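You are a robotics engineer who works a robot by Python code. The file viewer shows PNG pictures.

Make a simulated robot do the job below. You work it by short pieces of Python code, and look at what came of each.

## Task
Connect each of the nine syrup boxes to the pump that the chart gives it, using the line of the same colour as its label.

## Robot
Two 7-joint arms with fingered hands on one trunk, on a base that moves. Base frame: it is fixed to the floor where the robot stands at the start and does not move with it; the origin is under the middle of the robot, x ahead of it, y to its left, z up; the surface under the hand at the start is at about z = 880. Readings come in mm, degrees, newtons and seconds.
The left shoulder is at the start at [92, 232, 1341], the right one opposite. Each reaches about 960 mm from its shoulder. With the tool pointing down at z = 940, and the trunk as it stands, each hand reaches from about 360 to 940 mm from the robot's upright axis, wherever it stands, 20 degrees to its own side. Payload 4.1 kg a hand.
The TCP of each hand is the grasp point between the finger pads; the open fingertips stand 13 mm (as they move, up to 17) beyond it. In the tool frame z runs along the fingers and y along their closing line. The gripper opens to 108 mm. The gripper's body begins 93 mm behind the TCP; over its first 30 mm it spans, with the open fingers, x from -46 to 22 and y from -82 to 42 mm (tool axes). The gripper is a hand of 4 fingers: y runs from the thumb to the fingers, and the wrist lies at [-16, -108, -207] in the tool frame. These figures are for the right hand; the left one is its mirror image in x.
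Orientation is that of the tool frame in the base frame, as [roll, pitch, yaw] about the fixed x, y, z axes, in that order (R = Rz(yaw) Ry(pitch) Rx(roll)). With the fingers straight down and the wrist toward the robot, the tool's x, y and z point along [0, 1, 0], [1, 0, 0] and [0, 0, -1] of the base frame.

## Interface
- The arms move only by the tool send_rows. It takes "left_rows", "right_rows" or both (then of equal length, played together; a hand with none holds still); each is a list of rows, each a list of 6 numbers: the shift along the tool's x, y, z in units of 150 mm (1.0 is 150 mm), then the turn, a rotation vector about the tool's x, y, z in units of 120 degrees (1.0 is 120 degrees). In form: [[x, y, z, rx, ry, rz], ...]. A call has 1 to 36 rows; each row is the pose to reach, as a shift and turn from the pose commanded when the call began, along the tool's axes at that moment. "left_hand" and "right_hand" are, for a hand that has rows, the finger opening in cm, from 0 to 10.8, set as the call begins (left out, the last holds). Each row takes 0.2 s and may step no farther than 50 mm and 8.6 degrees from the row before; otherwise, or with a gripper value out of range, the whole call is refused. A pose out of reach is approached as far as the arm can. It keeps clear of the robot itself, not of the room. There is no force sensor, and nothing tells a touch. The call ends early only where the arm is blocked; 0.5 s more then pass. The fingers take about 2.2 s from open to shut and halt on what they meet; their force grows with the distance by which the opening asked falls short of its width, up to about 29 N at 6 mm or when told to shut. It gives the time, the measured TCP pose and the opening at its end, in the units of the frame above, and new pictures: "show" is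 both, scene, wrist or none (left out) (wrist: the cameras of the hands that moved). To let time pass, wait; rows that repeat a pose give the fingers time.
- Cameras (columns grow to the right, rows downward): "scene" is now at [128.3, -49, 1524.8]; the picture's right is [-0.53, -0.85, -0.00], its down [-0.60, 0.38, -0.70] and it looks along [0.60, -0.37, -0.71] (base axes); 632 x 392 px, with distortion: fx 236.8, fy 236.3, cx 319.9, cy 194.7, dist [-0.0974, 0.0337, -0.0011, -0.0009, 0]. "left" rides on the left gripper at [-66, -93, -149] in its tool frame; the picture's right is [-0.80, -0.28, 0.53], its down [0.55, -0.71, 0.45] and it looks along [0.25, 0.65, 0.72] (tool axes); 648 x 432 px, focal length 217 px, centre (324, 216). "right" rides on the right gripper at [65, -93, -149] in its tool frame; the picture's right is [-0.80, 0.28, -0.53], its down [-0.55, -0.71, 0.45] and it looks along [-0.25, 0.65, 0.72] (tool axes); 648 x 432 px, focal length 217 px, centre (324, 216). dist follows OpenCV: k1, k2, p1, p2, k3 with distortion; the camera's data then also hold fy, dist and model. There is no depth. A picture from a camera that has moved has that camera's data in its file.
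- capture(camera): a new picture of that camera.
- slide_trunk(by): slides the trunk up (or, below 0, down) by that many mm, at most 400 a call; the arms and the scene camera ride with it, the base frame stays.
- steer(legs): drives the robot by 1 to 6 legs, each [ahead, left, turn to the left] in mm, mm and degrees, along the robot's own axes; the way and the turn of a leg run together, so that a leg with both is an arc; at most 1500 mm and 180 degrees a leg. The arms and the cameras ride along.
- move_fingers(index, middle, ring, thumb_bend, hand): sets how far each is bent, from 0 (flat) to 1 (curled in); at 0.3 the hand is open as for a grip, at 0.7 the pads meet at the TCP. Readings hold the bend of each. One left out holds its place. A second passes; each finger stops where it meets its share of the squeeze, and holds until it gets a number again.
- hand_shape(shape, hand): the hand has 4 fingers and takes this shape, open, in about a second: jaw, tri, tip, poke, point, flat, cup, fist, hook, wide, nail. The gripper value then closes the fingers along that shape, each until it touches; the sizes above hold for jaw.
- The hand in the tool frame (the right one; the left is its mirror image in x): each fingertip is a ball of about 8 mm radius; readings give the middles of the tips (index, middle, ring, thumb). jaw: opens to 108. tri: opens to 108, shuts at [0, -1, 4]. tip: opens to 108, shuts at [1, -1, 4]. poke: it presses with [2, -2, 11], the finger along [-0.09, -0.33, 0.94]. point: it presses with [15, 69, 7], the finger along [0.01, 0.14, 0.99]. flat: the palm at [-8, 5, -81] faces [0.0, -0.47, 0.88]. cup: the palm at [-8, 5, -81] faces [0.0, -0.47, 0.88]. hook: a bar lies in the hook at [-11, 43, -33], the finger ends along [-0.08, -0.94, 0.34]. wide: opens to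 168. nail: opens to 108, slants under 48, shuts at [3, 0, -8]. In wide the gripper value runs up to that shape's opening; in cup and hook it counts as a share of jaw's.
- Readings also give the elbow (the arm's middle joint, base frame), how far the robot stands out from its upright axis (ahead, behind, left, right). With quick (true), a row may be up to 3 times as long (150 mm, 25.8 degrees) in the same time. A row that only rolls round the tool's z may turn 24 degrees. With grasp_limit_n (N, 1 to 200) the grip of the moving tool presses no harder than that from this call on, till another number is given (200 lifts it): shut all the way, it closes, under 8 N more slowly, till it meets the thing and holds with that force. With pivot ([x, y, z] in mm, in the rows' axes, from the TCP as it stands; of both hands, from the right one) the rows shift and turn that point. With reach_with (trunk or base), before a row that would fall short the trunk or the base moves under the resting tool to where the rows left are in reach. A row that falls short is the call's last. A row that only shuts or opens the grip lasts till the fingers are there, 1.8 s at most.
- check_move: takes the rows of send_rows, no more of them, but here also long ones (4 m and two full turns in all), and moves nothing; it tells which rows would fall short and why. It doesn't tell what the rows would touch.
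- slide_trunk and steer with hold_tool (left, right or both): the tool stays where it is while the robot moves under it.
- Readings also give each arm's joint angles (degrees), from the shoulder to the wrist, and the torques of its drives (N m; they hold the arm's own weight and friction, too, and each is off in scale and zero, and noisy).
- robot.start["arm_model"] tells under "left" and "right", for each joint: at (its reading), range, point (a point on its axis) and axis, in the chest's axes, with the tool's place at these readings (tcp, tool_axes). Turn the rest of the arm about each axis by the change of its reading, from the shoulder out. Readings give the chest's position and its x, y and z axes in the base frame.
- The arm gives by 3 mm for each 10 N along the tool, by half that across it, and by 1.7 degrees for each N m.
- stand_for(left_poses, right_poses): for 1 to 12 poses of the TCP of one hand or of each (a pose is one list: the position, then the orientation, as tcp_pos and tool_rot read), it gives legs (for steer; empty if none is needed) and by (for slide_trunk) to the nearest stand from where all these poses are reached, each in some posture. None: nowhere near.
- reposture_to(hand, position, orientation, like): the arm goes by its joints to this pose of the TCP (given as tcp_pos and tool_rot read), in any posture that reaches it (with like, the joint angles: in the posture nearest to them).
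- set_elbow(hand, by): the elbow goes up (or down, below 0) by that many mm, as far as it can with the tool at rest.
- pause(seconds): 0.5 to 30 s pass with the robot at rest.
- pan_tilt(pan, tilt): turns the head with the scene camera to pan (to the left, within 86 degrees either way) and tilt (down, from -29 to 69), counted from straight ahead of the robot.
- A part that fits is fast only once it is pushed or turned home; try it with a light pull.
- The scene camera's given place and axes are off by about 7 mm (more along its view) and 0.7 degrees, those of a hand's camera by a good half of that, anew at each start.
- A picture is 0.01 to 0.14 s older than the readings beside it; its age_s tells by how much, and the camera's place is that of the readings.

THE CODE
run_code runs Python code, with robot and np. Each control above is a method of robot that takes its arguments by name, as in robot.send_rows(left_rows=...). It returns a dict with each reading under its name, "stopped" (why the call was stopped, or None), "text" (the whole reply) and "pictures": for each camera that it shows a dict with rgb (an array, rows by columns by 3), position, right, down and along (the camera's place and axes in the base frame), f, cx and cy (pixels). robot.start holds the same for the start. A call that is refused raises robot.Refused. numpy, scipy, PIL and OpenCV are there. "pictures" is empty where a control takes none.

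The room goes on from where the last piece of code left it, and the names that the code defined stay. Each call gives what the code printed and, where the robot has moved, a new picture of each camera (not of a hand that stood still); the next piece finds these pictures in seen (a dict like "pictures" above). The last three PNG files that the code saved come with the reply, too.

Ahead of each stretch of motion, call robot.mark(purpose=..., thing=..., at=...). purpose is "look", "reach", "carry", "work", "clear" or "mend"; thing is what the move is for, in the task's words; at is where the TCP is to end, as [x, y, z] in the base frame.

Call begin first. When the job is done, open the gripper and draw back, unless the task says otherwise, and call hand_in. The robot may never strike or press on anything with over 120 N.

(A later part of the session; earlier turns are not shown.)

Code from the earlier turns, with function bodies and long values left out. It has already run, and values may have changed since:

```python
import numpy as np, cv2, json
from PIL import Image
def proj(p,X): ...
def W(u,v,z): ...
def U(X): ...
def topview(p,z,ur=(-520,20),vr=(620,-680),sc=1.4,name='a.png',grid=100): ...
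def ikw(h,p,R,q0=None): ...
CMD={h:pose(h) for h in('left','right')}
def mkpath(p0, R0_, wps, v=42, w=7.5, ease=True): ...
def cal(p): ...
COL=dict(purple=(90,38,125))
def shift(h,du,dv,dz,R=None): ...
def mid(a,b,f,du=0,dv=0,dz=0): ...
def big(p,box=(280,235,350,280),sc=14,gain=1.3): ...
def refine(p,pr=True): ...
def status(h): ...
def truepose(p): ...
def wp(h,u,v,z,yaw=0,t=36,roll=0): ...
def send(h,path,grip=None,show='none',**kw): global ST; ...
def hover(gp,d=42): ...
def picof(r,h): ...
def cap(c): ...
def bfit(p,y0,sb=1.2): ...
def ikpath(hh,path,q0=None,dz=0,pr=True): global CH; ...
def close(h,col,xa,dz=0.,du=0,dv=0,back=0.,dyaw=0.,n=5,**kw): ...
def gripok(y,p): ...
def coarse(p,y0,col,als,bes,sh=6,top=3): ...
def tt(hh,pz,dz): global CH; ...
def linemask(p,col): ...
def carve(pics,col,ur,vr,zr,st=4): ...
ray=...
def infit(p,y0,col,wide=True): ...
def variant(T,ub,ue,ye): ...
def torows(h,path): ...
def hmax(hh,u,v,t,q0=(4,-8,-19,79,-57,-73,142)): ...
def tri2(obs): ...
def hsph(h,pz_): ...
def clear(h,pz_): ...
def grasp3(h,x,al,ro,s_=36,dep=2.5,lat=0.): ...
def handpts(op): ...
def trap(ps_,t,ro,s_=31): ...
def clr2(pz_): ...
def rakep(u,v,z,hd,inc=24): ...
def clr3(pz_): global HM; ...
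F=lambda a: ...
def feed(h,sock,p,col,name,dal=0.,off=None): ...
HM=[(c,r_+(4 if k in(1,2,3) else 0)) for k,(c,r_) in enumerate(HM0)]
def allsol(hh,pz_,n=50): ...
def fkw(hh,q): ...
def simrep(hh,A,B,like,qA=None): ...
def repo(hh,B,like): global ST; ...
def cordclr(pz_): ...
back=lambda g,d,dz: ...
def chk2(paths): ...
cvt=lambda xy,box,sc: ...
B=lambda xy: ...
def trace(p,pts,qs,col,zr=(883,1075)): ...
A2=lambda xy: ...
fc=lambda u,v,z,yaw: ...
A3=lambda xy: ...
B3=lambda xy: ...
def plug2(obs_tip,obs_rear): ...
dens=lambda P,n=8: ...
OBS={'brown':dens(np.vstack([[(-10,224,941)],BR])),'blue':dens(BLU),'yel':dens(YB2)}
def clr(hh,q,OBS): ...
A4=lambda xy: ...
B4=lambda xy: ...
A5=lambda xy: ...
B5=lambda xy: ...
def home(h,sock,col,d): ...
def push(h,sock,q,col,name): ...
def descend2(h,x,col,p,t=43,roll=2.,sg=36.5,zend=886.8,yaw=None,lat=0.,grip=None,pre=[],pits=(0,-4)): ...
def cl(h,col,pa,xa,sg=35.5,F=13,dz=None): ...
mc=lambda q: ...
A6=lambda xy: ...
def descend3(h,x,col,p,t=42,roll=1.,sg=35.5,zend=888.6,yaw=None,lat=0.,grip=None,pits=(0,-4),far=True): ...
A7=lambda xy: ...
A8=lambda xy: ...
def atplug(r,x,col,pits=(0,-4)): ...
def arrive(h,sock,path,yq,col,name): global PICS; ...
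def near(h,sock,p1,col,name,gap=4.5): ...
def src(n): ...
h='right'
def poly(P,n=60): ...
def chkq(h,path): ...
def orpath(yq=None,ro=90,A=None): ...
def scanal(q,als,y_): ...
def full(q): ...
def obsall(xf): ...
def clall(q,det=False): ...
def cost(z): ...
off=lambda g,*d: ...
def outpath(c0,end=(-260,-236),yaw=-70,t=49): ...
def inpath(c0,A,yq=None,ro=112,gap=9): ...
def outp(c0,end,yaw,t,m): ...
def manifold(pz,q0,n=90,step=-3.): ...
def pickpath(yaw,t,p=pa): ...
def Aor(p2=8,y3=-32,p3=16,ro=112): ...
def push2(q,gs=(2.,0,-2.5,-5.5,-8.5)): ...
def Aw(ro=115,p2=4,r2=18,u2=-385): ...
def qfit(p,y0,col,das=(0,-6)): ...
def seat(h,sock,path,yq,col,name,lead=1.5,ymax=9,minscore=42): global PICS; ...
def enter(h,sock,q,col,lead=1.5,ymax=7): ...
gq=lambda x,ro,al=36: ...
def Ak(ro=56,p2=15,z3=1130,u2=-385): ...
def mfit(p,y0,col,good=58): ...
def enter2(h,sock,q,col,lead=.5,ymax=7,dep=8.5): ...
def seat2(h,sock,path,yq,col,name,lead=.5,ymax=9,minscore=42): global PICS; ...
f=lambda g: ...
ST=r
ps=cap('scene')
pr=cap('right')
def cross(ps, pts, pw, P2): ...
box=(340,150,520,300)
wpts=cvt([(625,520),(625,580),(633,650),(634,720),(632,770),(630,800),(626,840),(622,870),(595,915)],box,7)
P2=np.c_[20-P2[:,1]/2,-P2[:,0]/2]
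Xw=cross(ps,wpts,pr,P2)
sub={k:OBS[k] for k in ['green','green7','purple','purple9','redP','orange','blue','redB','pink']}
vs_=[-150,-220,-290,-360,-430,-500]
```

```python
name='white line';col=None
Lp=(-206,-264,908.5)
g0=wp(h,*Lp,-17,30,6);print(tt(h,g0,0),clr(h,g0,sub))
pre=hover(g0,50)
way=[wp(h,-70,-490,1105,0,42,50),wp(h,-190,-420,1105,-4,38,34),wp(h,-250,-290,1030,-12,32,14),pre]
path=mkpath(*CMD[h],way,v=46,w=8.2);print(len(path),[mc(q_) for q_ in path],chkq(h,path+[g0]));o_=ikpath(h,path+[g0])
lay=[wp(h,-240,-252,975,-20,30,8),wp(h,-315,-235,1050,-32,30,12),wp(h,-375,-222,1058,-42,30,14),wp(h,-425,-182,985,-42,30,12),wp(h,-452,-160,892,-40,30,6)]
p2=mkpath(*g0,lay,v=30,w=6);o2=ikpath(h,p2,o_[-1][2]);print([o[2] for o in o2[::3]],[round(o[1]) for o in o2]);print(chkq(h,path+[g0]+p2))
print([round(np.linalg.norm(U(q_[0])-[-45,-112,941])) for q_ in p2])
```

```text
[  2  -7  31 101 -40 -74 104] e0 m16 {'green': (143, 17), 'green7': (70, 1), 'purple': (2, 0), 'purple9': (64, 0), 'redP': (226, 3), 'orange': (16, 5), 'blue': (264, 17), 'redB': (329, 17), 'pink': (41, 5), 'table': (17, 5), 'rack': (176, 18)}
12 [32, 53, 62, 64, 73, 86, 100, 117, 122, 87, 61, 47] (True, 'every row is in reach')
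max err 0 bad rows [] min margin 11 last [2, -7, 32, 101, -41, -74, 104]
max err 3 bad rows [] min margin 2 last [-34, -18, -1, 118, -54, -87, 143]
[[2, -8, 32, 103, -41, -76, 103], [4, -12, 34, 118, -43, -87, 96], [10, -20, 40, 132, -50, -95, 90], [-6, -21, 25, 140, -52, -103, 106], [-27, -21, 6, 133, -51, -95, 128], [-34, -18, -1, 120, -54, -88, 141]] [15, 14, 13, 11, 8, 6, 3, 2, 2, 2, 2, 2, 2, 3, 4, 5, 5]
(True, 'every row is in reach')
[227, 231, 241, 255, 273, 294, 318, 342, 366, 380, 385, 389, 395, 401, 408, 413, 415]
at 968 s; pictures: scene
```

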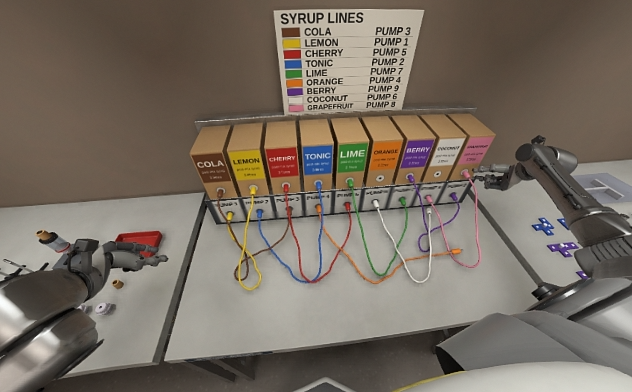

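```python
tv=lambda P:np.c_[20-np.array(P)[:,1]/2,-np.array(P)[:,0]/2]
Pa=cross(ps,cvt([(600,520),(615,562),(630,620),(632,660),(622,697),(595,710)],box,7),pr,tv([(430,285),(480,310),(530,352),(552,400),(548,440),(520,463),(480,465),(440,455)]));print(Pa.round(0))
Pb=cross(ps,cvt([(565,695),(552,650),(570,600),(610,585),(660,555)],box,7),pr,tv([(480,465),(430,450),(412,415),(430,378),(480,365),(560,335),(620,318)]));print(Pb.round(0))
print(HM)
```

```text
[[-127. -274.  930.    0.]
 [-143. -281.  914.    0.]
 [-170. -283.  898.    0.]
 [-203. -264.  913.    0.]
 [-210. -263.  890.    0.]
 [-213. -249.  885.    0.]]
[[-207. -232.  894.    0.]
 [-188. -228.  908.    0.]
 [-160. -250.  908.    0.]
 [-149. -280.  902.    0.]
 [-140. -310.  910.    0.]]
[((0, -22, 3), 8), ((-2, -29, -12), 14), ((-3, -36, -28), 16), ((-5, -48, -58), 21), ((-10, -56, -100), 26), ((0, 22, 4), 8), ((5, 31, -14), 9), ((8, 36, -35), 10), ((10, 32, -60), 12), ((10, 15, -90), 16), ((-10, -4, -52), 8), ((-27, -8, -60), 8), ((-15, 25, -45), 11), ((-35, 25, -52), 11), ((-40, 30, -75), 12), ((-12, -20, -120), 36), ((-14, -60, -160), 42), ((-16, -108, -207), 50), ((65, -93, -149), 28), ((25, -77, -155), 14)]
at 968 s; pictures: none, as the robot has not moved
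```

```python
OBS['purple']=poly([(-10,-224,1061),(-60,-225,1055),(-102,-235,1010),(-120,-262,950),(-143,-281,914),(-170,-283,898),(-195,-278,892),(-210,-263,888),(-213,-249,885),(-207,-232,894),(-188,-228,908),(-160,-250,908),(-149,-280,904),(-140,-310,910)],120);sub['purple']=OBS['purple']
g0=wp(h,-213,-262,907,-18,30,6);print(clr(h,g0,sub));pre=hover(g0,34)
way=[wp(h,-70,-490,1105,0,42,50),wp(h,-190,-420,1105,-4,38,34),wp(h,-255,-285,1020,-13,32,13),pre]
path=mkpath(*CMD[h],way,v=46,w=8.2);print(min(mc(q_) for q_ in path))
robot.mark(purpose='reach',thing='white line',at=list(map(float,g0[0])))
r=send(h,path,grip=1.9,show='wrist',grasp_limit_n=200);pw=picof(r,h);refine(pw)
im=cv2.resize(pw['rgb'],None,fx=2,fy=2,interpolation=cv2.INTER_CUBIC)
for X in Xw[:,:3]:
    uv=proj(cal(pw),W(*X));cv2.circle(im,(int(uv[0]*2+1),int(uv[1]*2+1)),3,(255,0,0),1)
uv=proj(cal(pw),W(-213,-262,909));cv2.circle(im,(int(uv[0]*2+1),int(uv[1]*2+1)),3,(0,0,255),1)
Image.fromarray(cv2.resize(im[330:730,450:1050],None,fx=2,fy=2)).save('a.png')
```

```text
{'green': (142, 17), 'green7': (72, 1), 'purple': (6, 0), 'purple9': (71, 0), 'redP': (226, 3), 'orange': (10, 5), 'blue': (263, 17), 'redB': (327, 17), 'pink': (42, 6), 'table': (16, 5), 'rack': (181, 18)}
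31
r 13 rows err [ 1.2 -1.4  1.8] open 20.1 q [-14  34 -11 114 -10 -99 149]
sockets  v 0
at 971 s; pictures: scene, right, a.png
```

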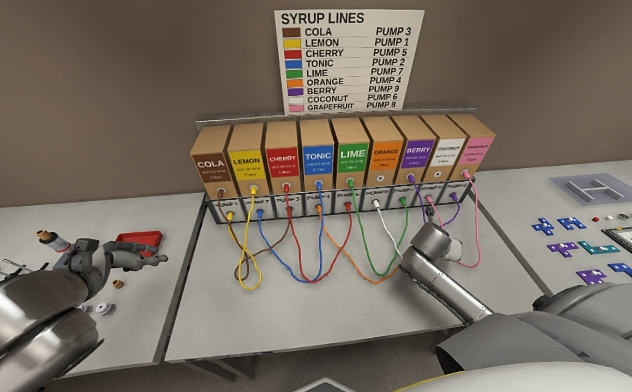

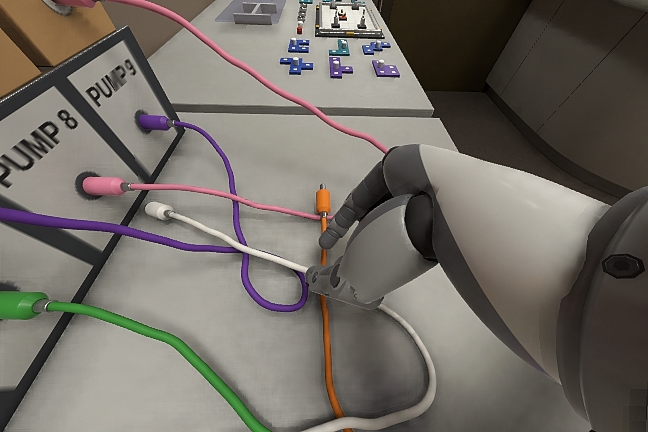

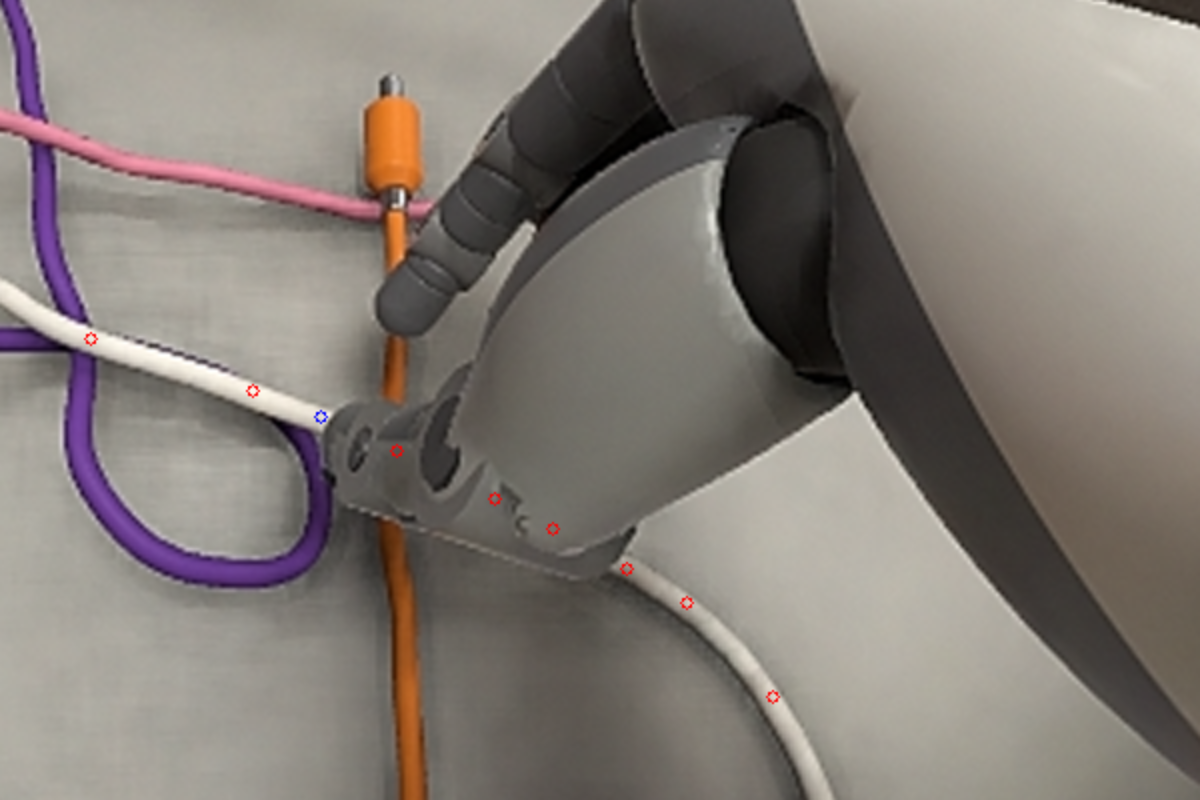

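```python
g1=off(g0,-1,1,-1.3)
r=send(h,[mid(CMD[h],g1,.4),mid(CMD[h],g1,.8),g1])
r=send(h,[g1]*3,grip=0,grasp_limit_n=12,show='wrist');status(h);pw=picof(r,h)
Image.fromarray(big(pw,(240,200,420,335),6,1.2)).save('a.png')
p2=mkpath(*CMD[h],lay,v=30,w=6);print(chkq(h,p2))
```

```text
r 3 rows err [-0.8 -1.8  3.9] open 20.1 q [-13  33 -12 108 -11 -95 150]
r 3 rows err [-1.  -2.1  4.1] open 0.0 q [-13  33 -12 108 -11 -95 150]
pinch [-215.  -263.1  909.8] [[3.5, 5.1, 5.0], [-8.9, -4.1, -54.5], [-27.3, -7.4, -62.6], [0.9, -9.3, 3.5]] [2.77, 8.56, 3.45, 7.38, -0.99, -0.19, 0.12] t 974.2
(True, 'every row is in reach')
at 974 s; pictures: scene, right, a.png
```

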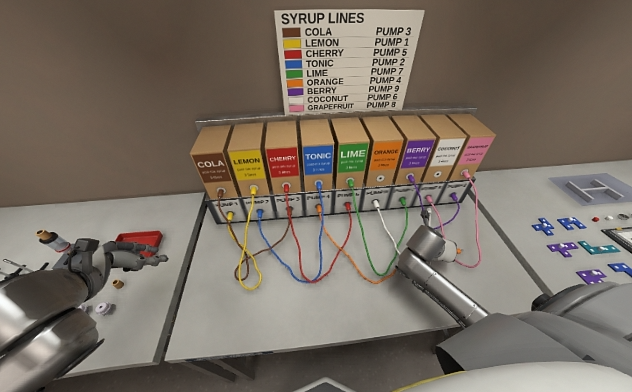

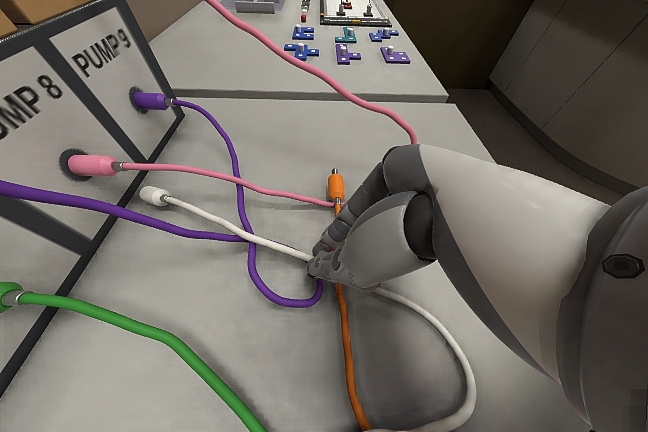

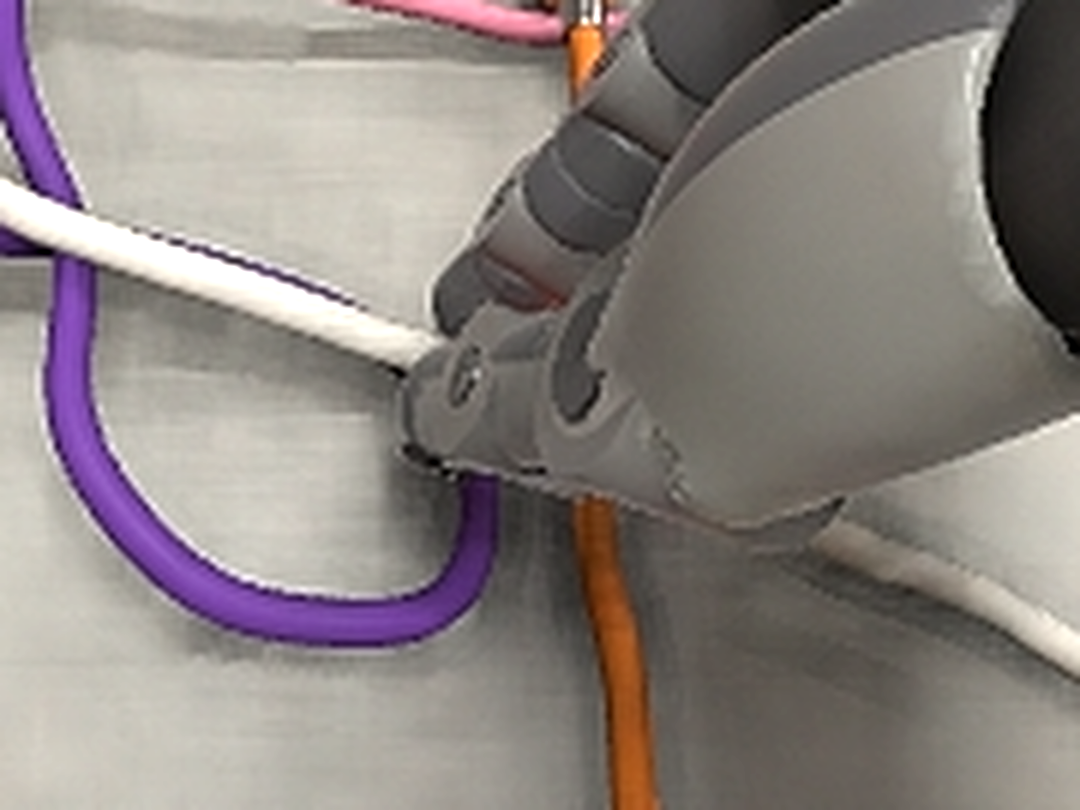

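```python
bx=(240,200,420,335);im=big(pw,bx,6,1.2).copy()
Wl=poly(Xw[:,:3],40)
for dz_,c_ in ((0,(255,0,0)),(8,(0,160,0)),(-8,(0,0,255))):
    for X in Wl:
        uv=(proj(cal(pw),W(*(X+[0,0,dz_])))-bx[:2]+.5)*6-.5;cv2.circle(im,(int(uv[0]),int(uv[1])),3,c_,1)
t_,R_=truepose(pw)
for k in (0,3):
    uv=(proj(cal(pw),t_+R_@pw['tips'][k])-bx[:2]+.5)*6-.5;cv2.circle(im,(int(uv[0]),int(uv[1])),int(8*217/190*6),(255,255,0),1);print(U(t_+R_@pw['tips'][k]))
Image.fromarray(im).save('a.png')
ps=cap('scene');im=big(ps,(390,190,480,290),10,1.2).copy()
for X in Wl:
    uv=(proj(cal(ps),W(*X))-[390,190]+.5)*10-.5;cv2.circle(im,(int(uv[0]),int(uv[1])),3,(255,0,0),1)
Image.fromarray(im).save('b.png')
```

```text
[-213.4 -269.9  909.2]
[-211.9 -255.3  910.6]
at 974 s; pictures: a.png, b.png
```

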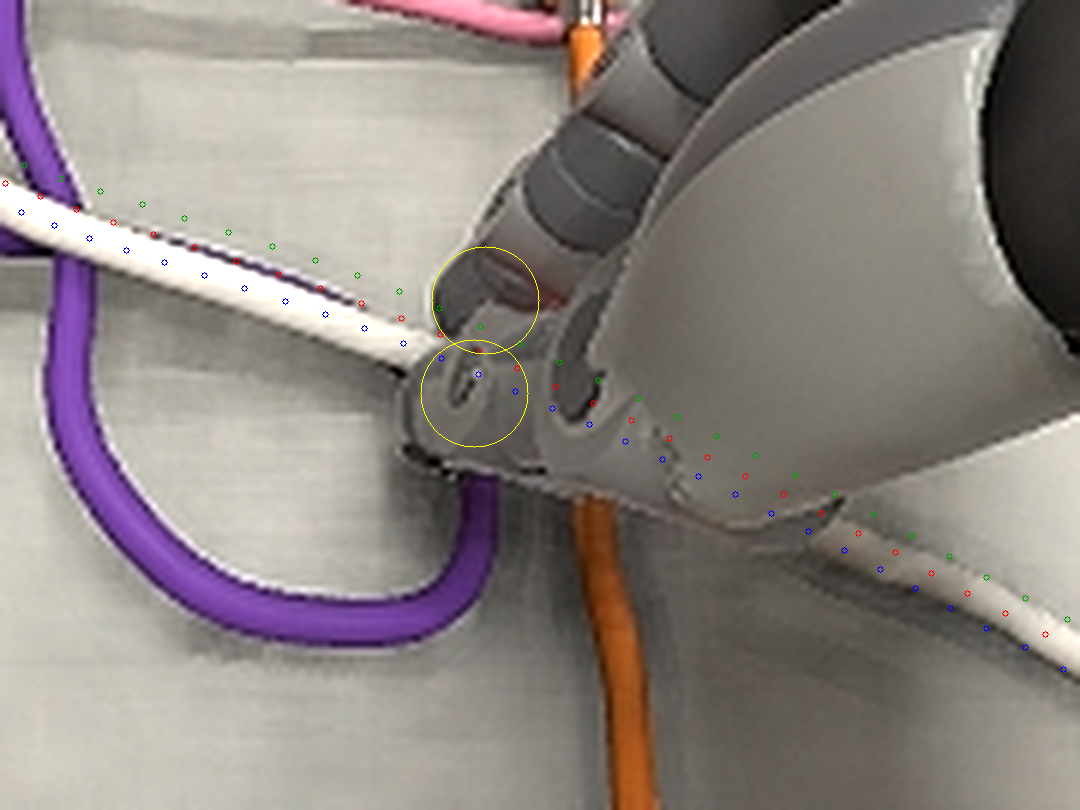

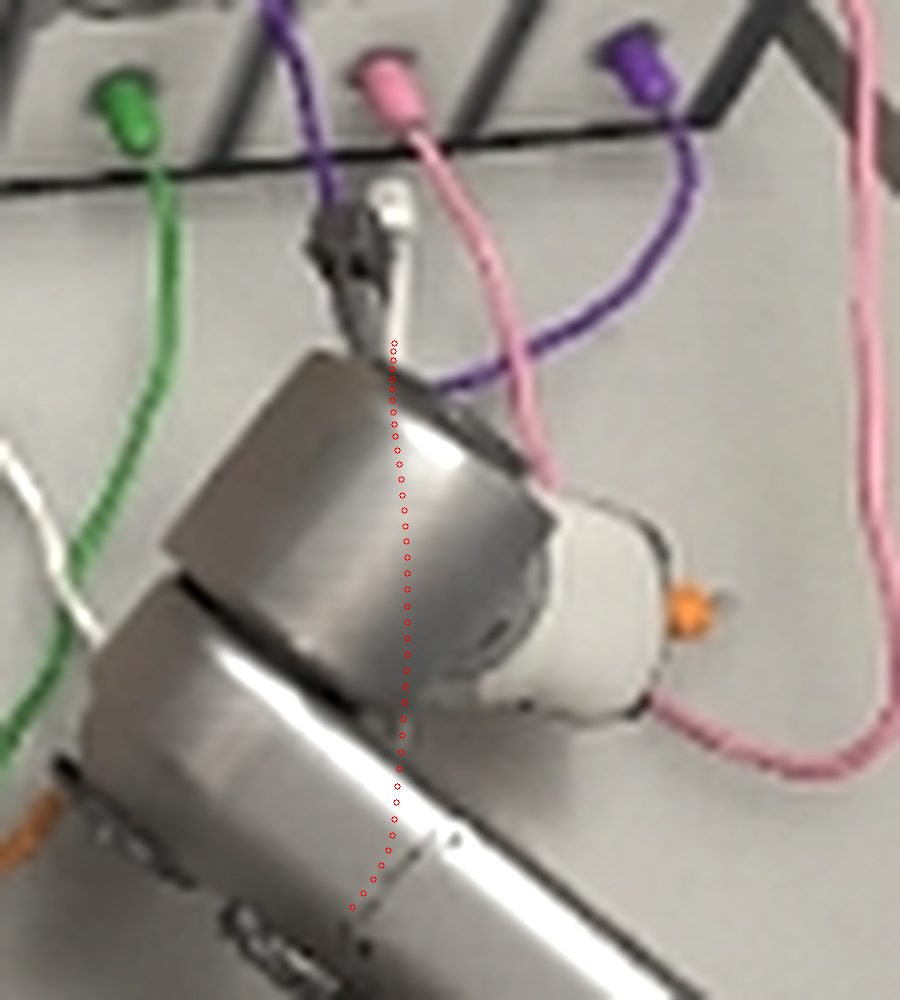

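```python
g2=shift(h,-4,1.5,-11.5)
robot.mark(purpose='mend',thing='white line',at=list(map(float,g2[0])))
r=send(h,[CMD[h],CMD[h],mid(CMD[h],g2,.5),g2],grip=1.8)
r=send(h,[g2]*3,grip=0,grasp_limit_n=12,show='wrist');status(h);pw=picof(r,h)
im=big(pw,bx,6,1.2).copy()
for dz_,c_ in ((0,(255,0,0)),(8,(0,160,0)),(-8,(0,0,255))):
    for X in Wl:
        uv=(proj(cal(pw),W(*(X+[0,0,dz_])))-bx[:2]+.5)*6-.5;cv2.circle(im,(int(uv[0]),int(uv[1])),3,c_,1)
Image.fromarray(im).save('a.png')
```

```text
r 4 rows err [-1.7 -2.1  1.5] open 18.9 q [-13  32 -12 106 -12 -93 150]
r 3 rows err [-1.6 -1.9  1.6] open 0.0 q [-13  32 -12 106 -12 -93 150]
pinch [-219.6 -261.4  895.8] [[2.2, 3.8, 3.9], [-9.5, -4.0, -53.5], [-27.0, -7.0, -62.9], [0.5, -9.3, 4.1]] [2.43, 7.91, 3.19, 7.15, -1.05, -0.28, 0.12] t 977.8
at 978 s; pictures: scene, right, a.png
```

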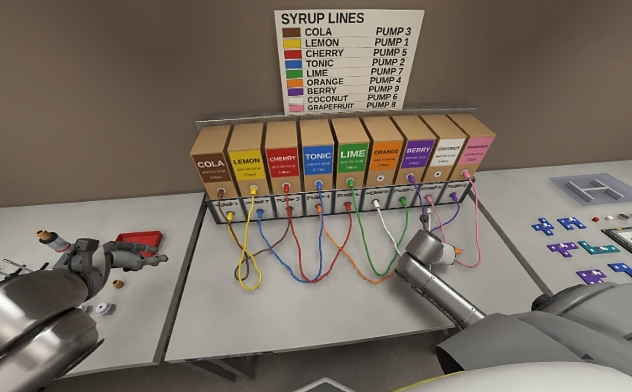

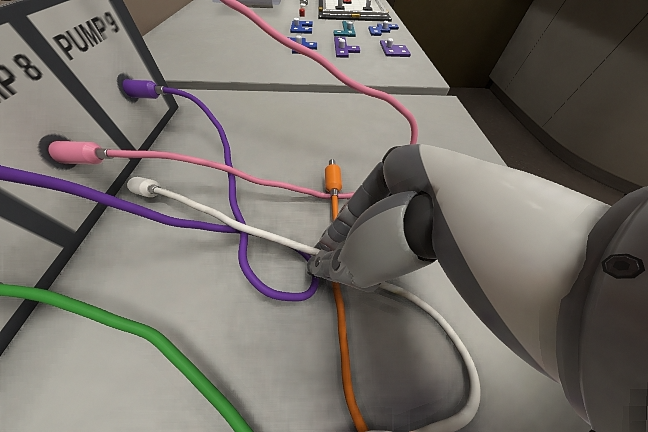

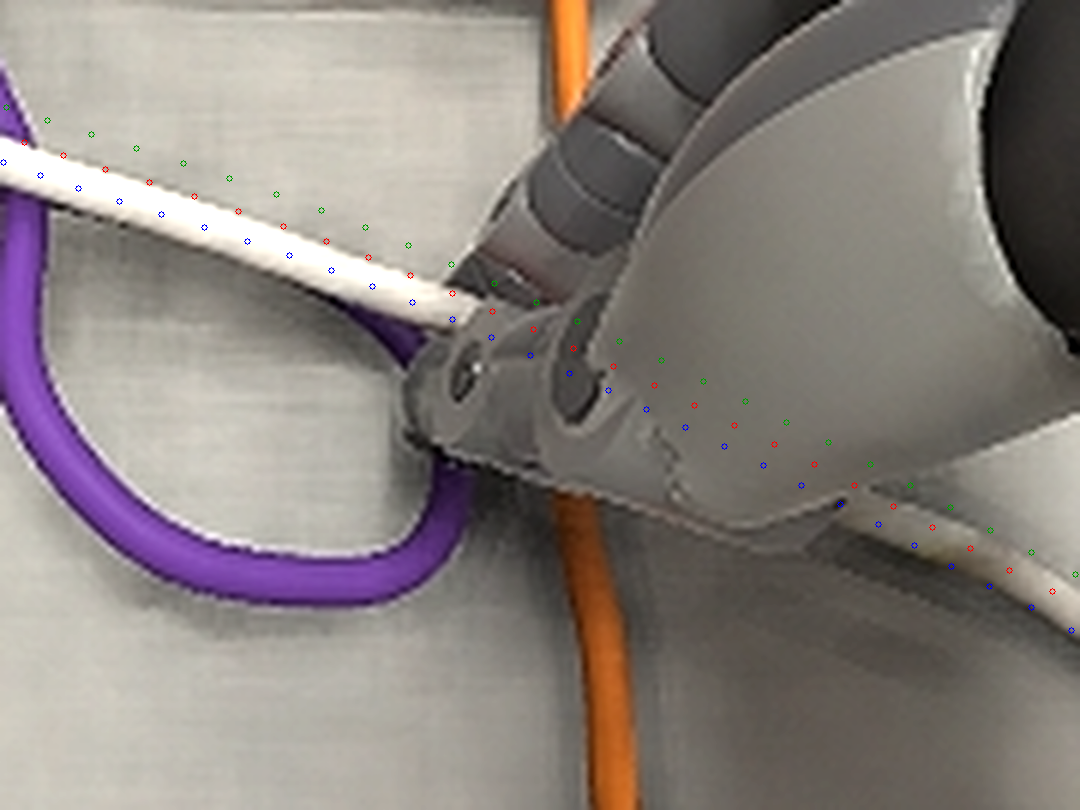

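```python
lay=[wp(h,-245,-252,955,-18,30,8),wp(h,-335,-232,1025,-22,30,14),wp(h,-440,-215,1045,-26,30,18)]
p2=mkpath(*CMD[h],lay,v=32,w=6);print(chkq(h,p2))
robot.mark(purpose='carry',thing='white line',at=list(map(float,p2[-1][0])))
r=send(h,p2,show='both');pw=picof(r,h);ps=r['pictures']['scene'];ps['cam']='scene'
Image.fromarray(cv2.resize(pw['rgb'],None,fx=2,fy=2,interpolation=cv2.INTER_CUBIC)).save('a.png')
Image.fromarray(big(ps,(340,170,540,350),6,1.1)).save('b.png')
```

```text
(False, 'right hand would fall short: row 8, 9, 10, 11 (row 8: joint 4 at its end (1 is at the shoulder); short by 5.0 mm and 0.0 degrees; the last pose is in reach with the trunk moved by -400.0 mm; with reach_with the robot looks for a place from which the rows are in reach)')
r 11 rows err [ 66.3 -11.6  -7.2] open 0.0 q [ -22   -2   13  144  -28 -105  111]
SHORT None ['right hand out of reach, approached as far as the arm can: row 8 (row 8: joint 4 at its end (1 is at the shoulder); short by 5.0 mm and 0.0 degrees)']
at 981 s; pictures: scene, right, a.png, b.png
```

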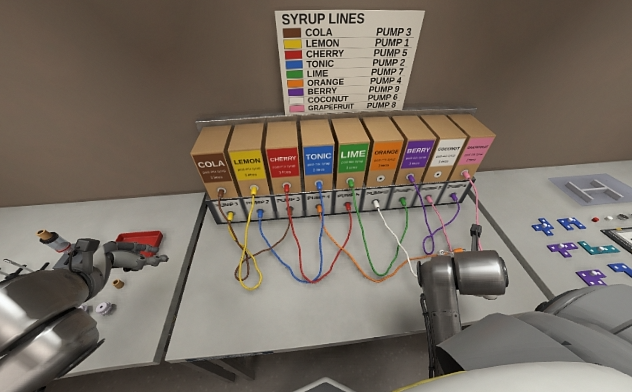

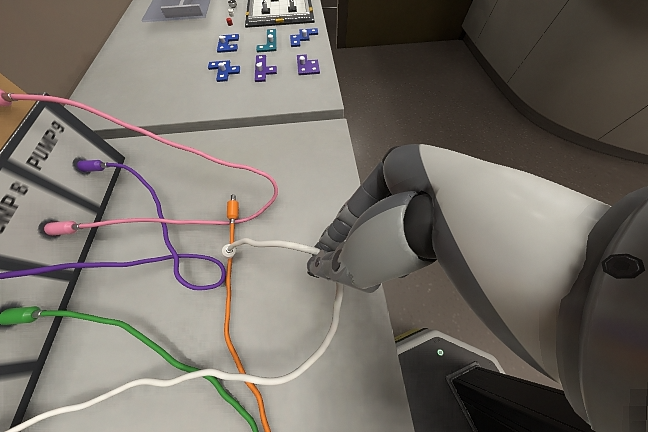

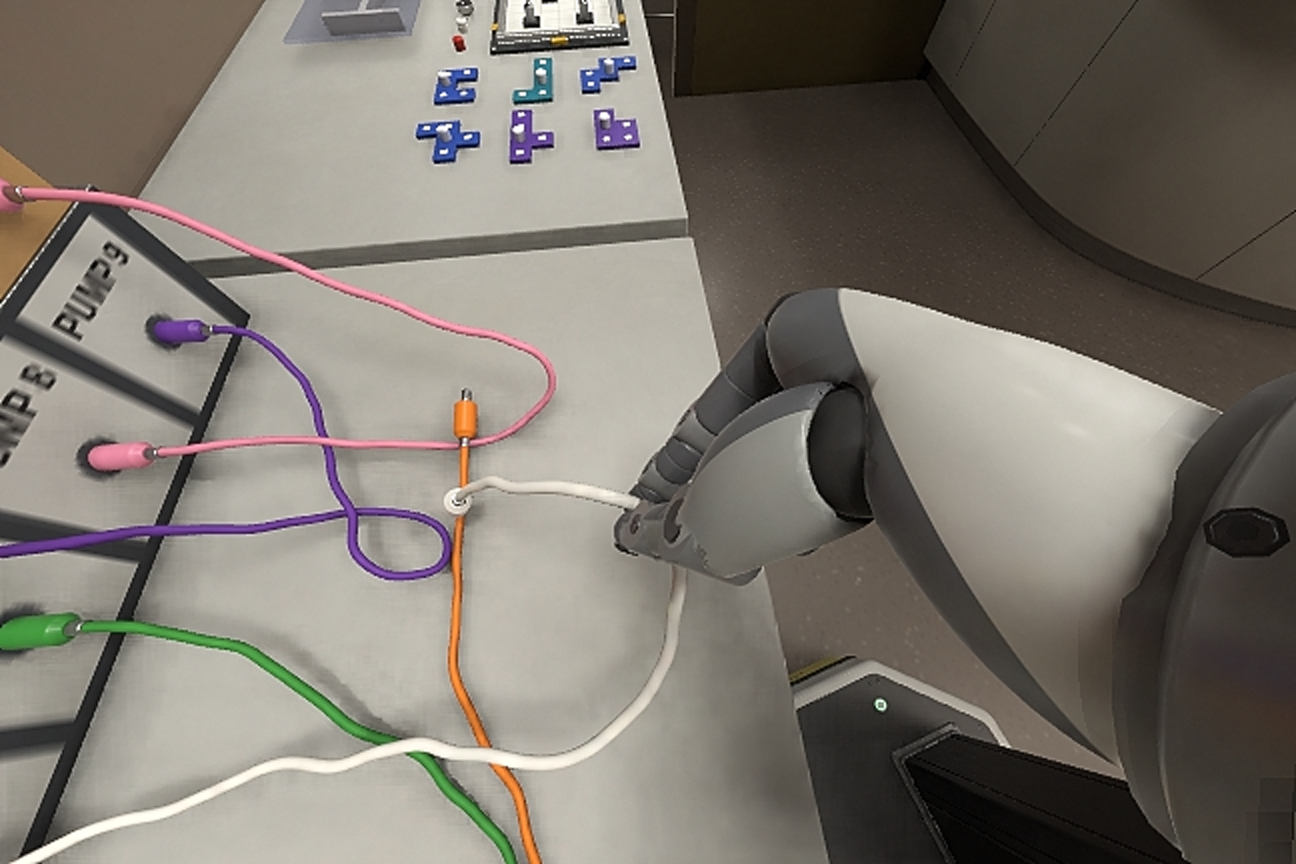

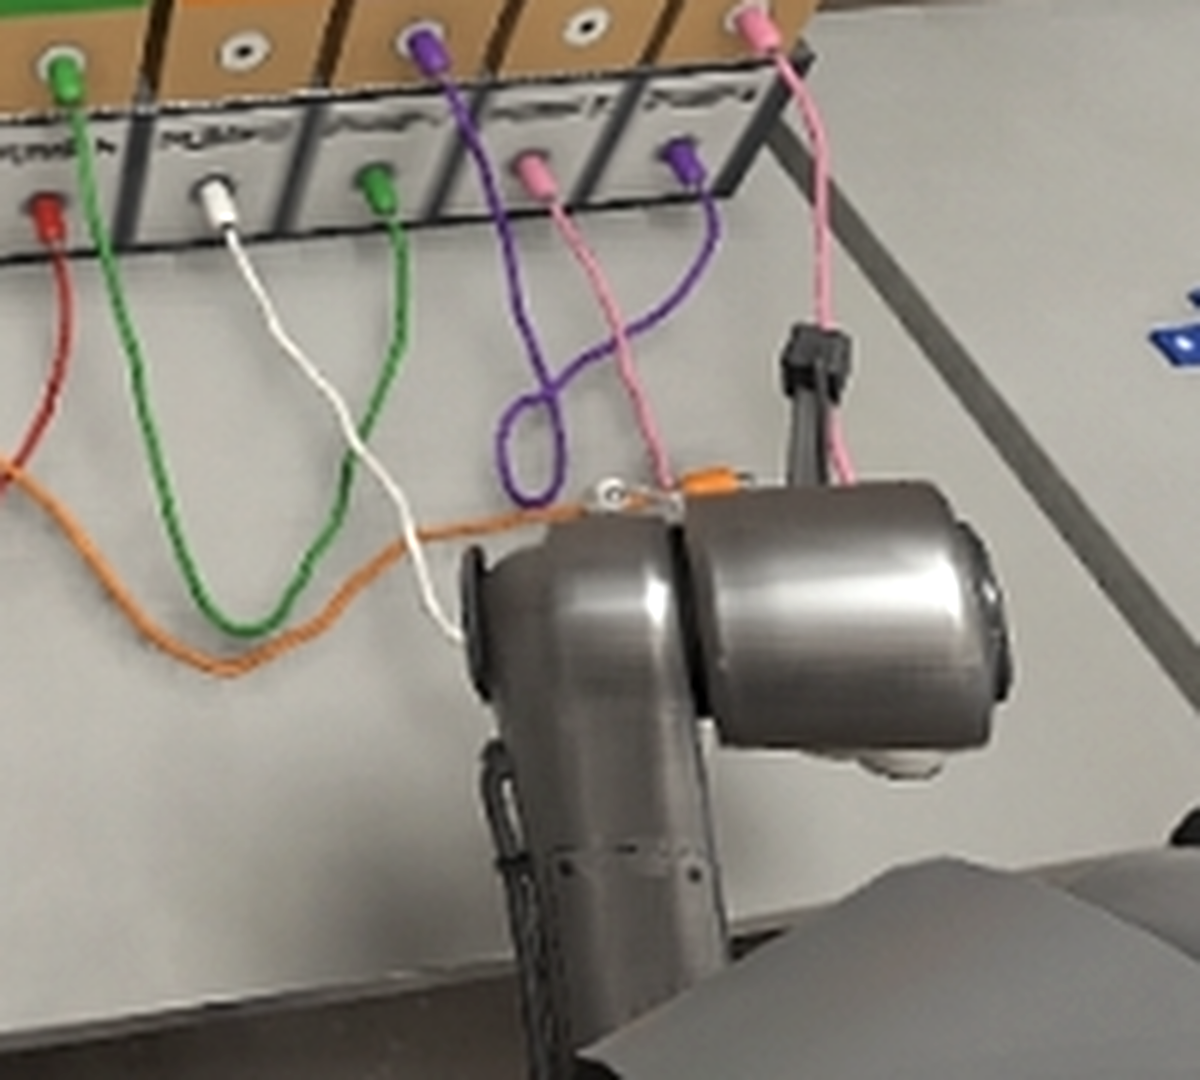

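```python
print(U(tri2([(pw,(228.3,249.8)),(ps,(441.6,251.9))])),U(tri2([(pw,(246,241.5)),(ps,(452,253.5))])));status(h)
for way in ([wp(h,-410,-215,1015,-28,22,10),wp(h,-450,-190,960,-32,24,8),wp(h,-462,-170,895,-34,28,6)],
            [wp(h,-405,-225,1035,-30,16,6),wp(h,-440,-215,1005,-34,16,6),wp(h,-462,-185,945,-36,22,6),wp(h,-465,-165,895,-36,28,6)],
            [wp(h,-400,-235,1045,-34,14,2),wp(h,-430,-235,1030,-38,12,2),wp(h,-460,-195,960,-38,20,4),wp(h,-465,-165,895,-38,28,6)]):
    p2=mkpath(*CMD[h],way,v=28,w=6);print(len(p2),chkq(h,p2));o2=ikpath(h,p2);print([round(o[1]) for o in o2])
```

```text
[-246.6 -281.7  927. ] [-297.7 -260.1 1003.9]
pinch [-373.8 -226.6 1037.6] [[2.2, 3.8, 3.9], [-8.5, -3.2, -62.9], [-26.9, -5.4, -70.5], [0.5, -9.3, 4.1]] [-1.51, 3.14, 0.31, 7.48, -0.85, 0.41, 0.18] t 980.8
9 (True, 'every row is in reach')
max err 2 bad rows [] min margin 2 last [-38, -16, -1, 121, -50, -84, 136]
[2, 3, 4, 5, 6, 6, 7, 7, 7]
11 (False, "right hand would fall short: row 5, 6, 7, 8, 9, 10, 11 (row 5: the arm would meet the robot's body; short by 27.0 mm and 2.0 degrees; another posture of the arm reaches the last pose; with reach_with the robot looks for a place from which the rows are in reach)")
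max err 4 bad rows [3] min margin 2 last [-38, -16, -2, 121, -51, -85, 138]
[2, 3, 2, 2, 2, 2, 3, 4, 6, 6, 7]
13 (False, "right hand would fall short: row 5, 6, 7, 8, 9, 10, 11, 12, 13 (row 5: the arm would meet the robot's body; short by 11.0 mm and 4.0 degrees; another posture of the arm reaches the last pose; with reach_with the robot looks for a place from which the rows are in reach)")
max err 13 bad rows [2, 3, 4, 5, 6] min margin 2 last [-37, -17, -1, 121, -52, -86, 139]
[2, 3, 2, 2, 2, 2, 2, 2, 2, 3, 5, 5, 6]
at 981 s; pictures: scene
```

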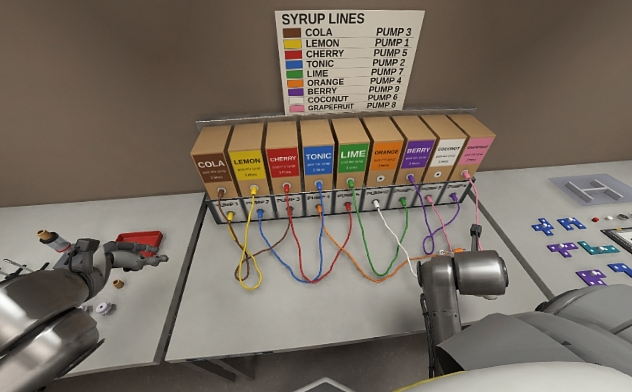

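```python
for way in ([wp(h,-415,-222,1024,-28,21,8),wp(h,-455,-195,965,-32,24,8),wp(h,-472,-168,895,-34,28,6)],[wp(h,-412,-218,1019,-28,22,10),wp(h,-453,-192,960,-32,24,8),wp(h,-470,-168,895,-34,28,6)],[wp(h,-410,-215,1015,-28,22,10),wp(h,-450,-190,960,-32,24,8),wp(h,-462,-170,895,-34,28,6)]):
    p2=mkpath(*CMD[h],way,v=26,w=6);ok=chkq(h,p2);print(len(p2),ok)
    if ok[0]: break
robot.mark(purpose='carry',thing='white line',at=list(map(float,p2[-1][0])))
r=send(h,p2,show='both');pw=picof(r,h);ps=r['pictures']['scene'];ps['cam']='scene'
topview(cal(pw),887,ur=(-520,-100),vr=(0,-500),sc=2,name='a.png')
```

```text
10 (True, 'every row is in reach')
r 10 rows err [ 3.2  0.1 -1.3] open 0.0 q [-40   0 -14 123 -44 -95 151]
at 983 s; pictures: scene, right, a.png
```

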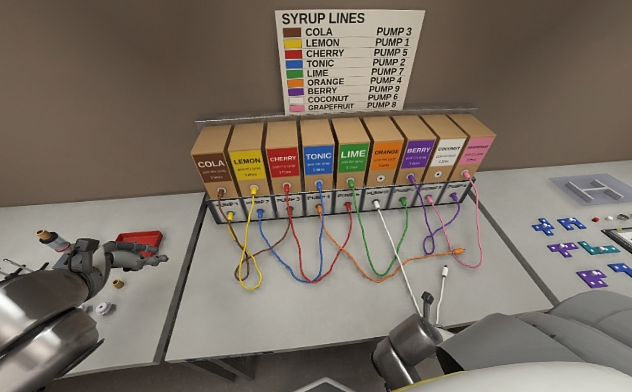

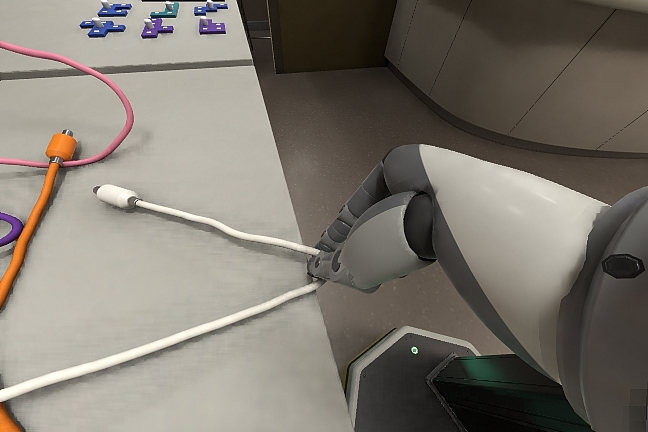

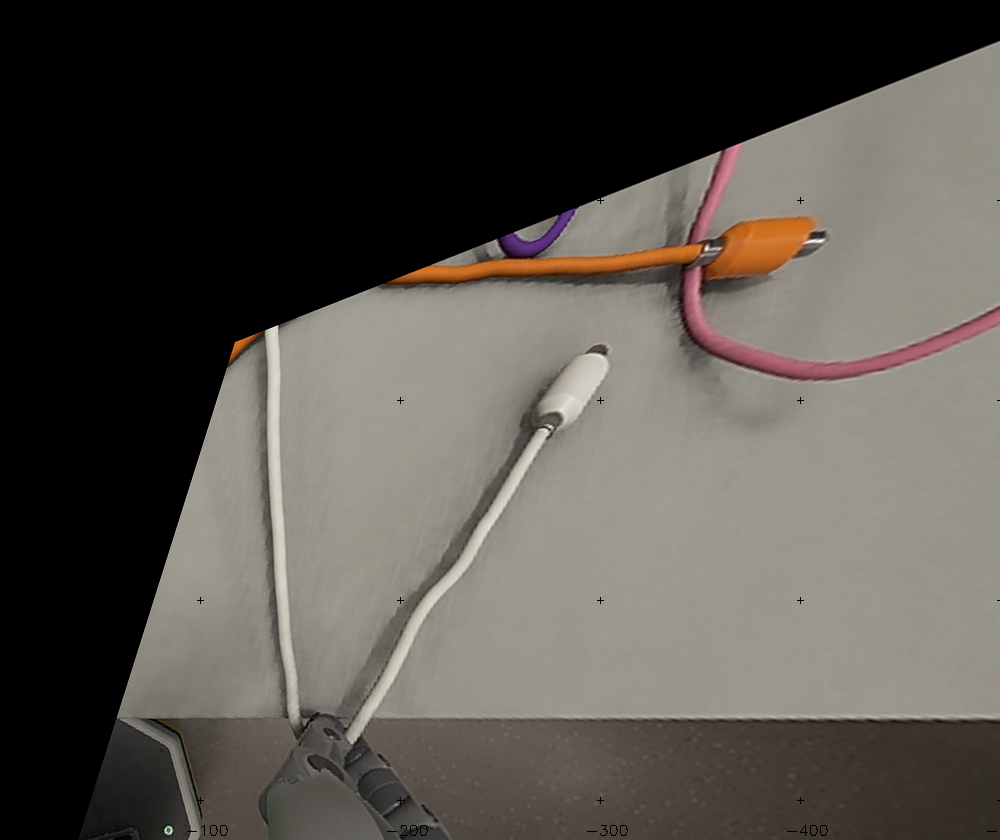

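```python
way=[wp(h,-452,-174,895,-33,28,6),wp(h,-432,-181,896,-32,28,6)]
p2=mkpath(*CMD[h],way,v=12,w=6);p3_=mkpath(*p2[-1],[wp(h,-425,-183,925,-32,30,5),wp(h,-375,-230,955,-33,36,2)],v=30,w=6);print(chkq(h,p2+p3_))
robot.mark(purpose='clear',thing='white line',at=list(map(float,p3_[-1][0])))
r=send(h,p2+p3_,grip=1.8,show='both',grasp_limit_n=200);pw=picof(r,h);ps=r['pictures']['scene'];ps['cam']='scene'
topview(cal(pw),887,ur=(-520,-100),vr=(0,-500),sc=2,name='a.png')
import linecache
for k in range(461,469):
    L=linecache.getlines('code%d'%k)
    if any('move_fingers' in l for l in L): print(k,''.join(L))
```

```text
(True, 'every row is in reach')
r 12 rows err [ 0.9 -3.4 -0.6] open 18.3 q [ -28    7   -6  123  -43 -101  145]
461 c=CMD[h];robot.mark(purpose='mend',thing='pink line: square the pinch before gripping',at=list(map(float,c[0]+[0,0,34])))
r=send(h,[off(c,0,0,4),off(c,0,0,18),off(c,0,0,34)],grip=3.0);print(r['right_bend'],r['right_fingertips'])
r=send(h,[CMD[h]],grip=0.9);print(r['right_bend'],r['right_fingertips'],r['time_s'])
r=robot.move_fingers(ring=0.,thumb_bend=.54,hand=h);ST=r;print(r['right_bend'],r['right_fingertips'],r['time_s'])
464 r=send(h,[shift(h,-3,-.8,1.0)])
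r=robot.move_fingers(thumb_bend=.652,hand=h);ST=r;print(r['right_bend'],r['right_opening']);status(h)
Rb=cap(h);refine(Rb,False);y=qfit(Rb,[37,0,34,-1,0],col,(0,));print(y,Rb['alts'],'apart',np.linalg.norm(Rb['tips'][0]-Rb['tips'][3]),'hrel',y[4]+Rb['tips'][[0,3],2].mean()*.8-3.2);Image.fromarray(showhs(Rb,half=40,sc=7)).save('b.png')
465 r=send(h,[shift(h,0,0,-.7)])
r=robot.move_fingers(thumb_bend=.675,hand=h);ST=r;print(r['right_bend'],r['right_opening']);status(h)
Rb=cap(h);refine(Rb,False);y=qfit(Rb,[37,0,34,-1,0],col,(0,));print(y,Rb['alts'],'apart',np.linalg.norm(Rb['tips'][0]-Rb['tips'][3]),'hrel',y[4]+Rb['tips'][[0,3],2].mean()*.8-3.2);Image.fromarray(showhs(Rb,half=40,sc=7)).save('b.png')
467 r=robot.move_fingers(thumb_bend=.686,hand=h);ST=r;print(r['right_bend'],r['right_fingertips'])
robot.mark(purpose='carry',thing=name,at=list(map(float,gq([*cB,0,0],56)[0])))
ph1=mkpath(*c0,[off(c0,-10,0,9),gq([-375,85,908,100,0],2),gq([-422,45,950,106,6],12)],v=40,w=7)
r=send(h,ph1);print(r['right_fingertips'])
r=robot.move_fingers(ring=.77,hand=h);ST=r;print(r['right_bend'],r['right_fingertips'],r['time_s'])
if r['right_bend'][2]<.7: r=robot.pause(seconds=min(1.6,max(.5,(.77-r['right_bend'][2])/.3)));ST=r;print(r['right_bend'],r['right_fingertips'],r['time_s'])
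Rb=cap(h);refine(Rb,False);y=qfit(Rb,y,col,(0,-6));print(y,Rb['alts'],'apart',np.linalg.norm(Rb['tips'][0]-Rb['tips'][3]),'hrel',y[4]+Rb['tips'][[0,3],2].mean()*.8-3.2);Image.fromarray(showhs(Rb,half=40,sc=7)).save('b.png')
at 986 s; pictures: scene, right, a.png
```

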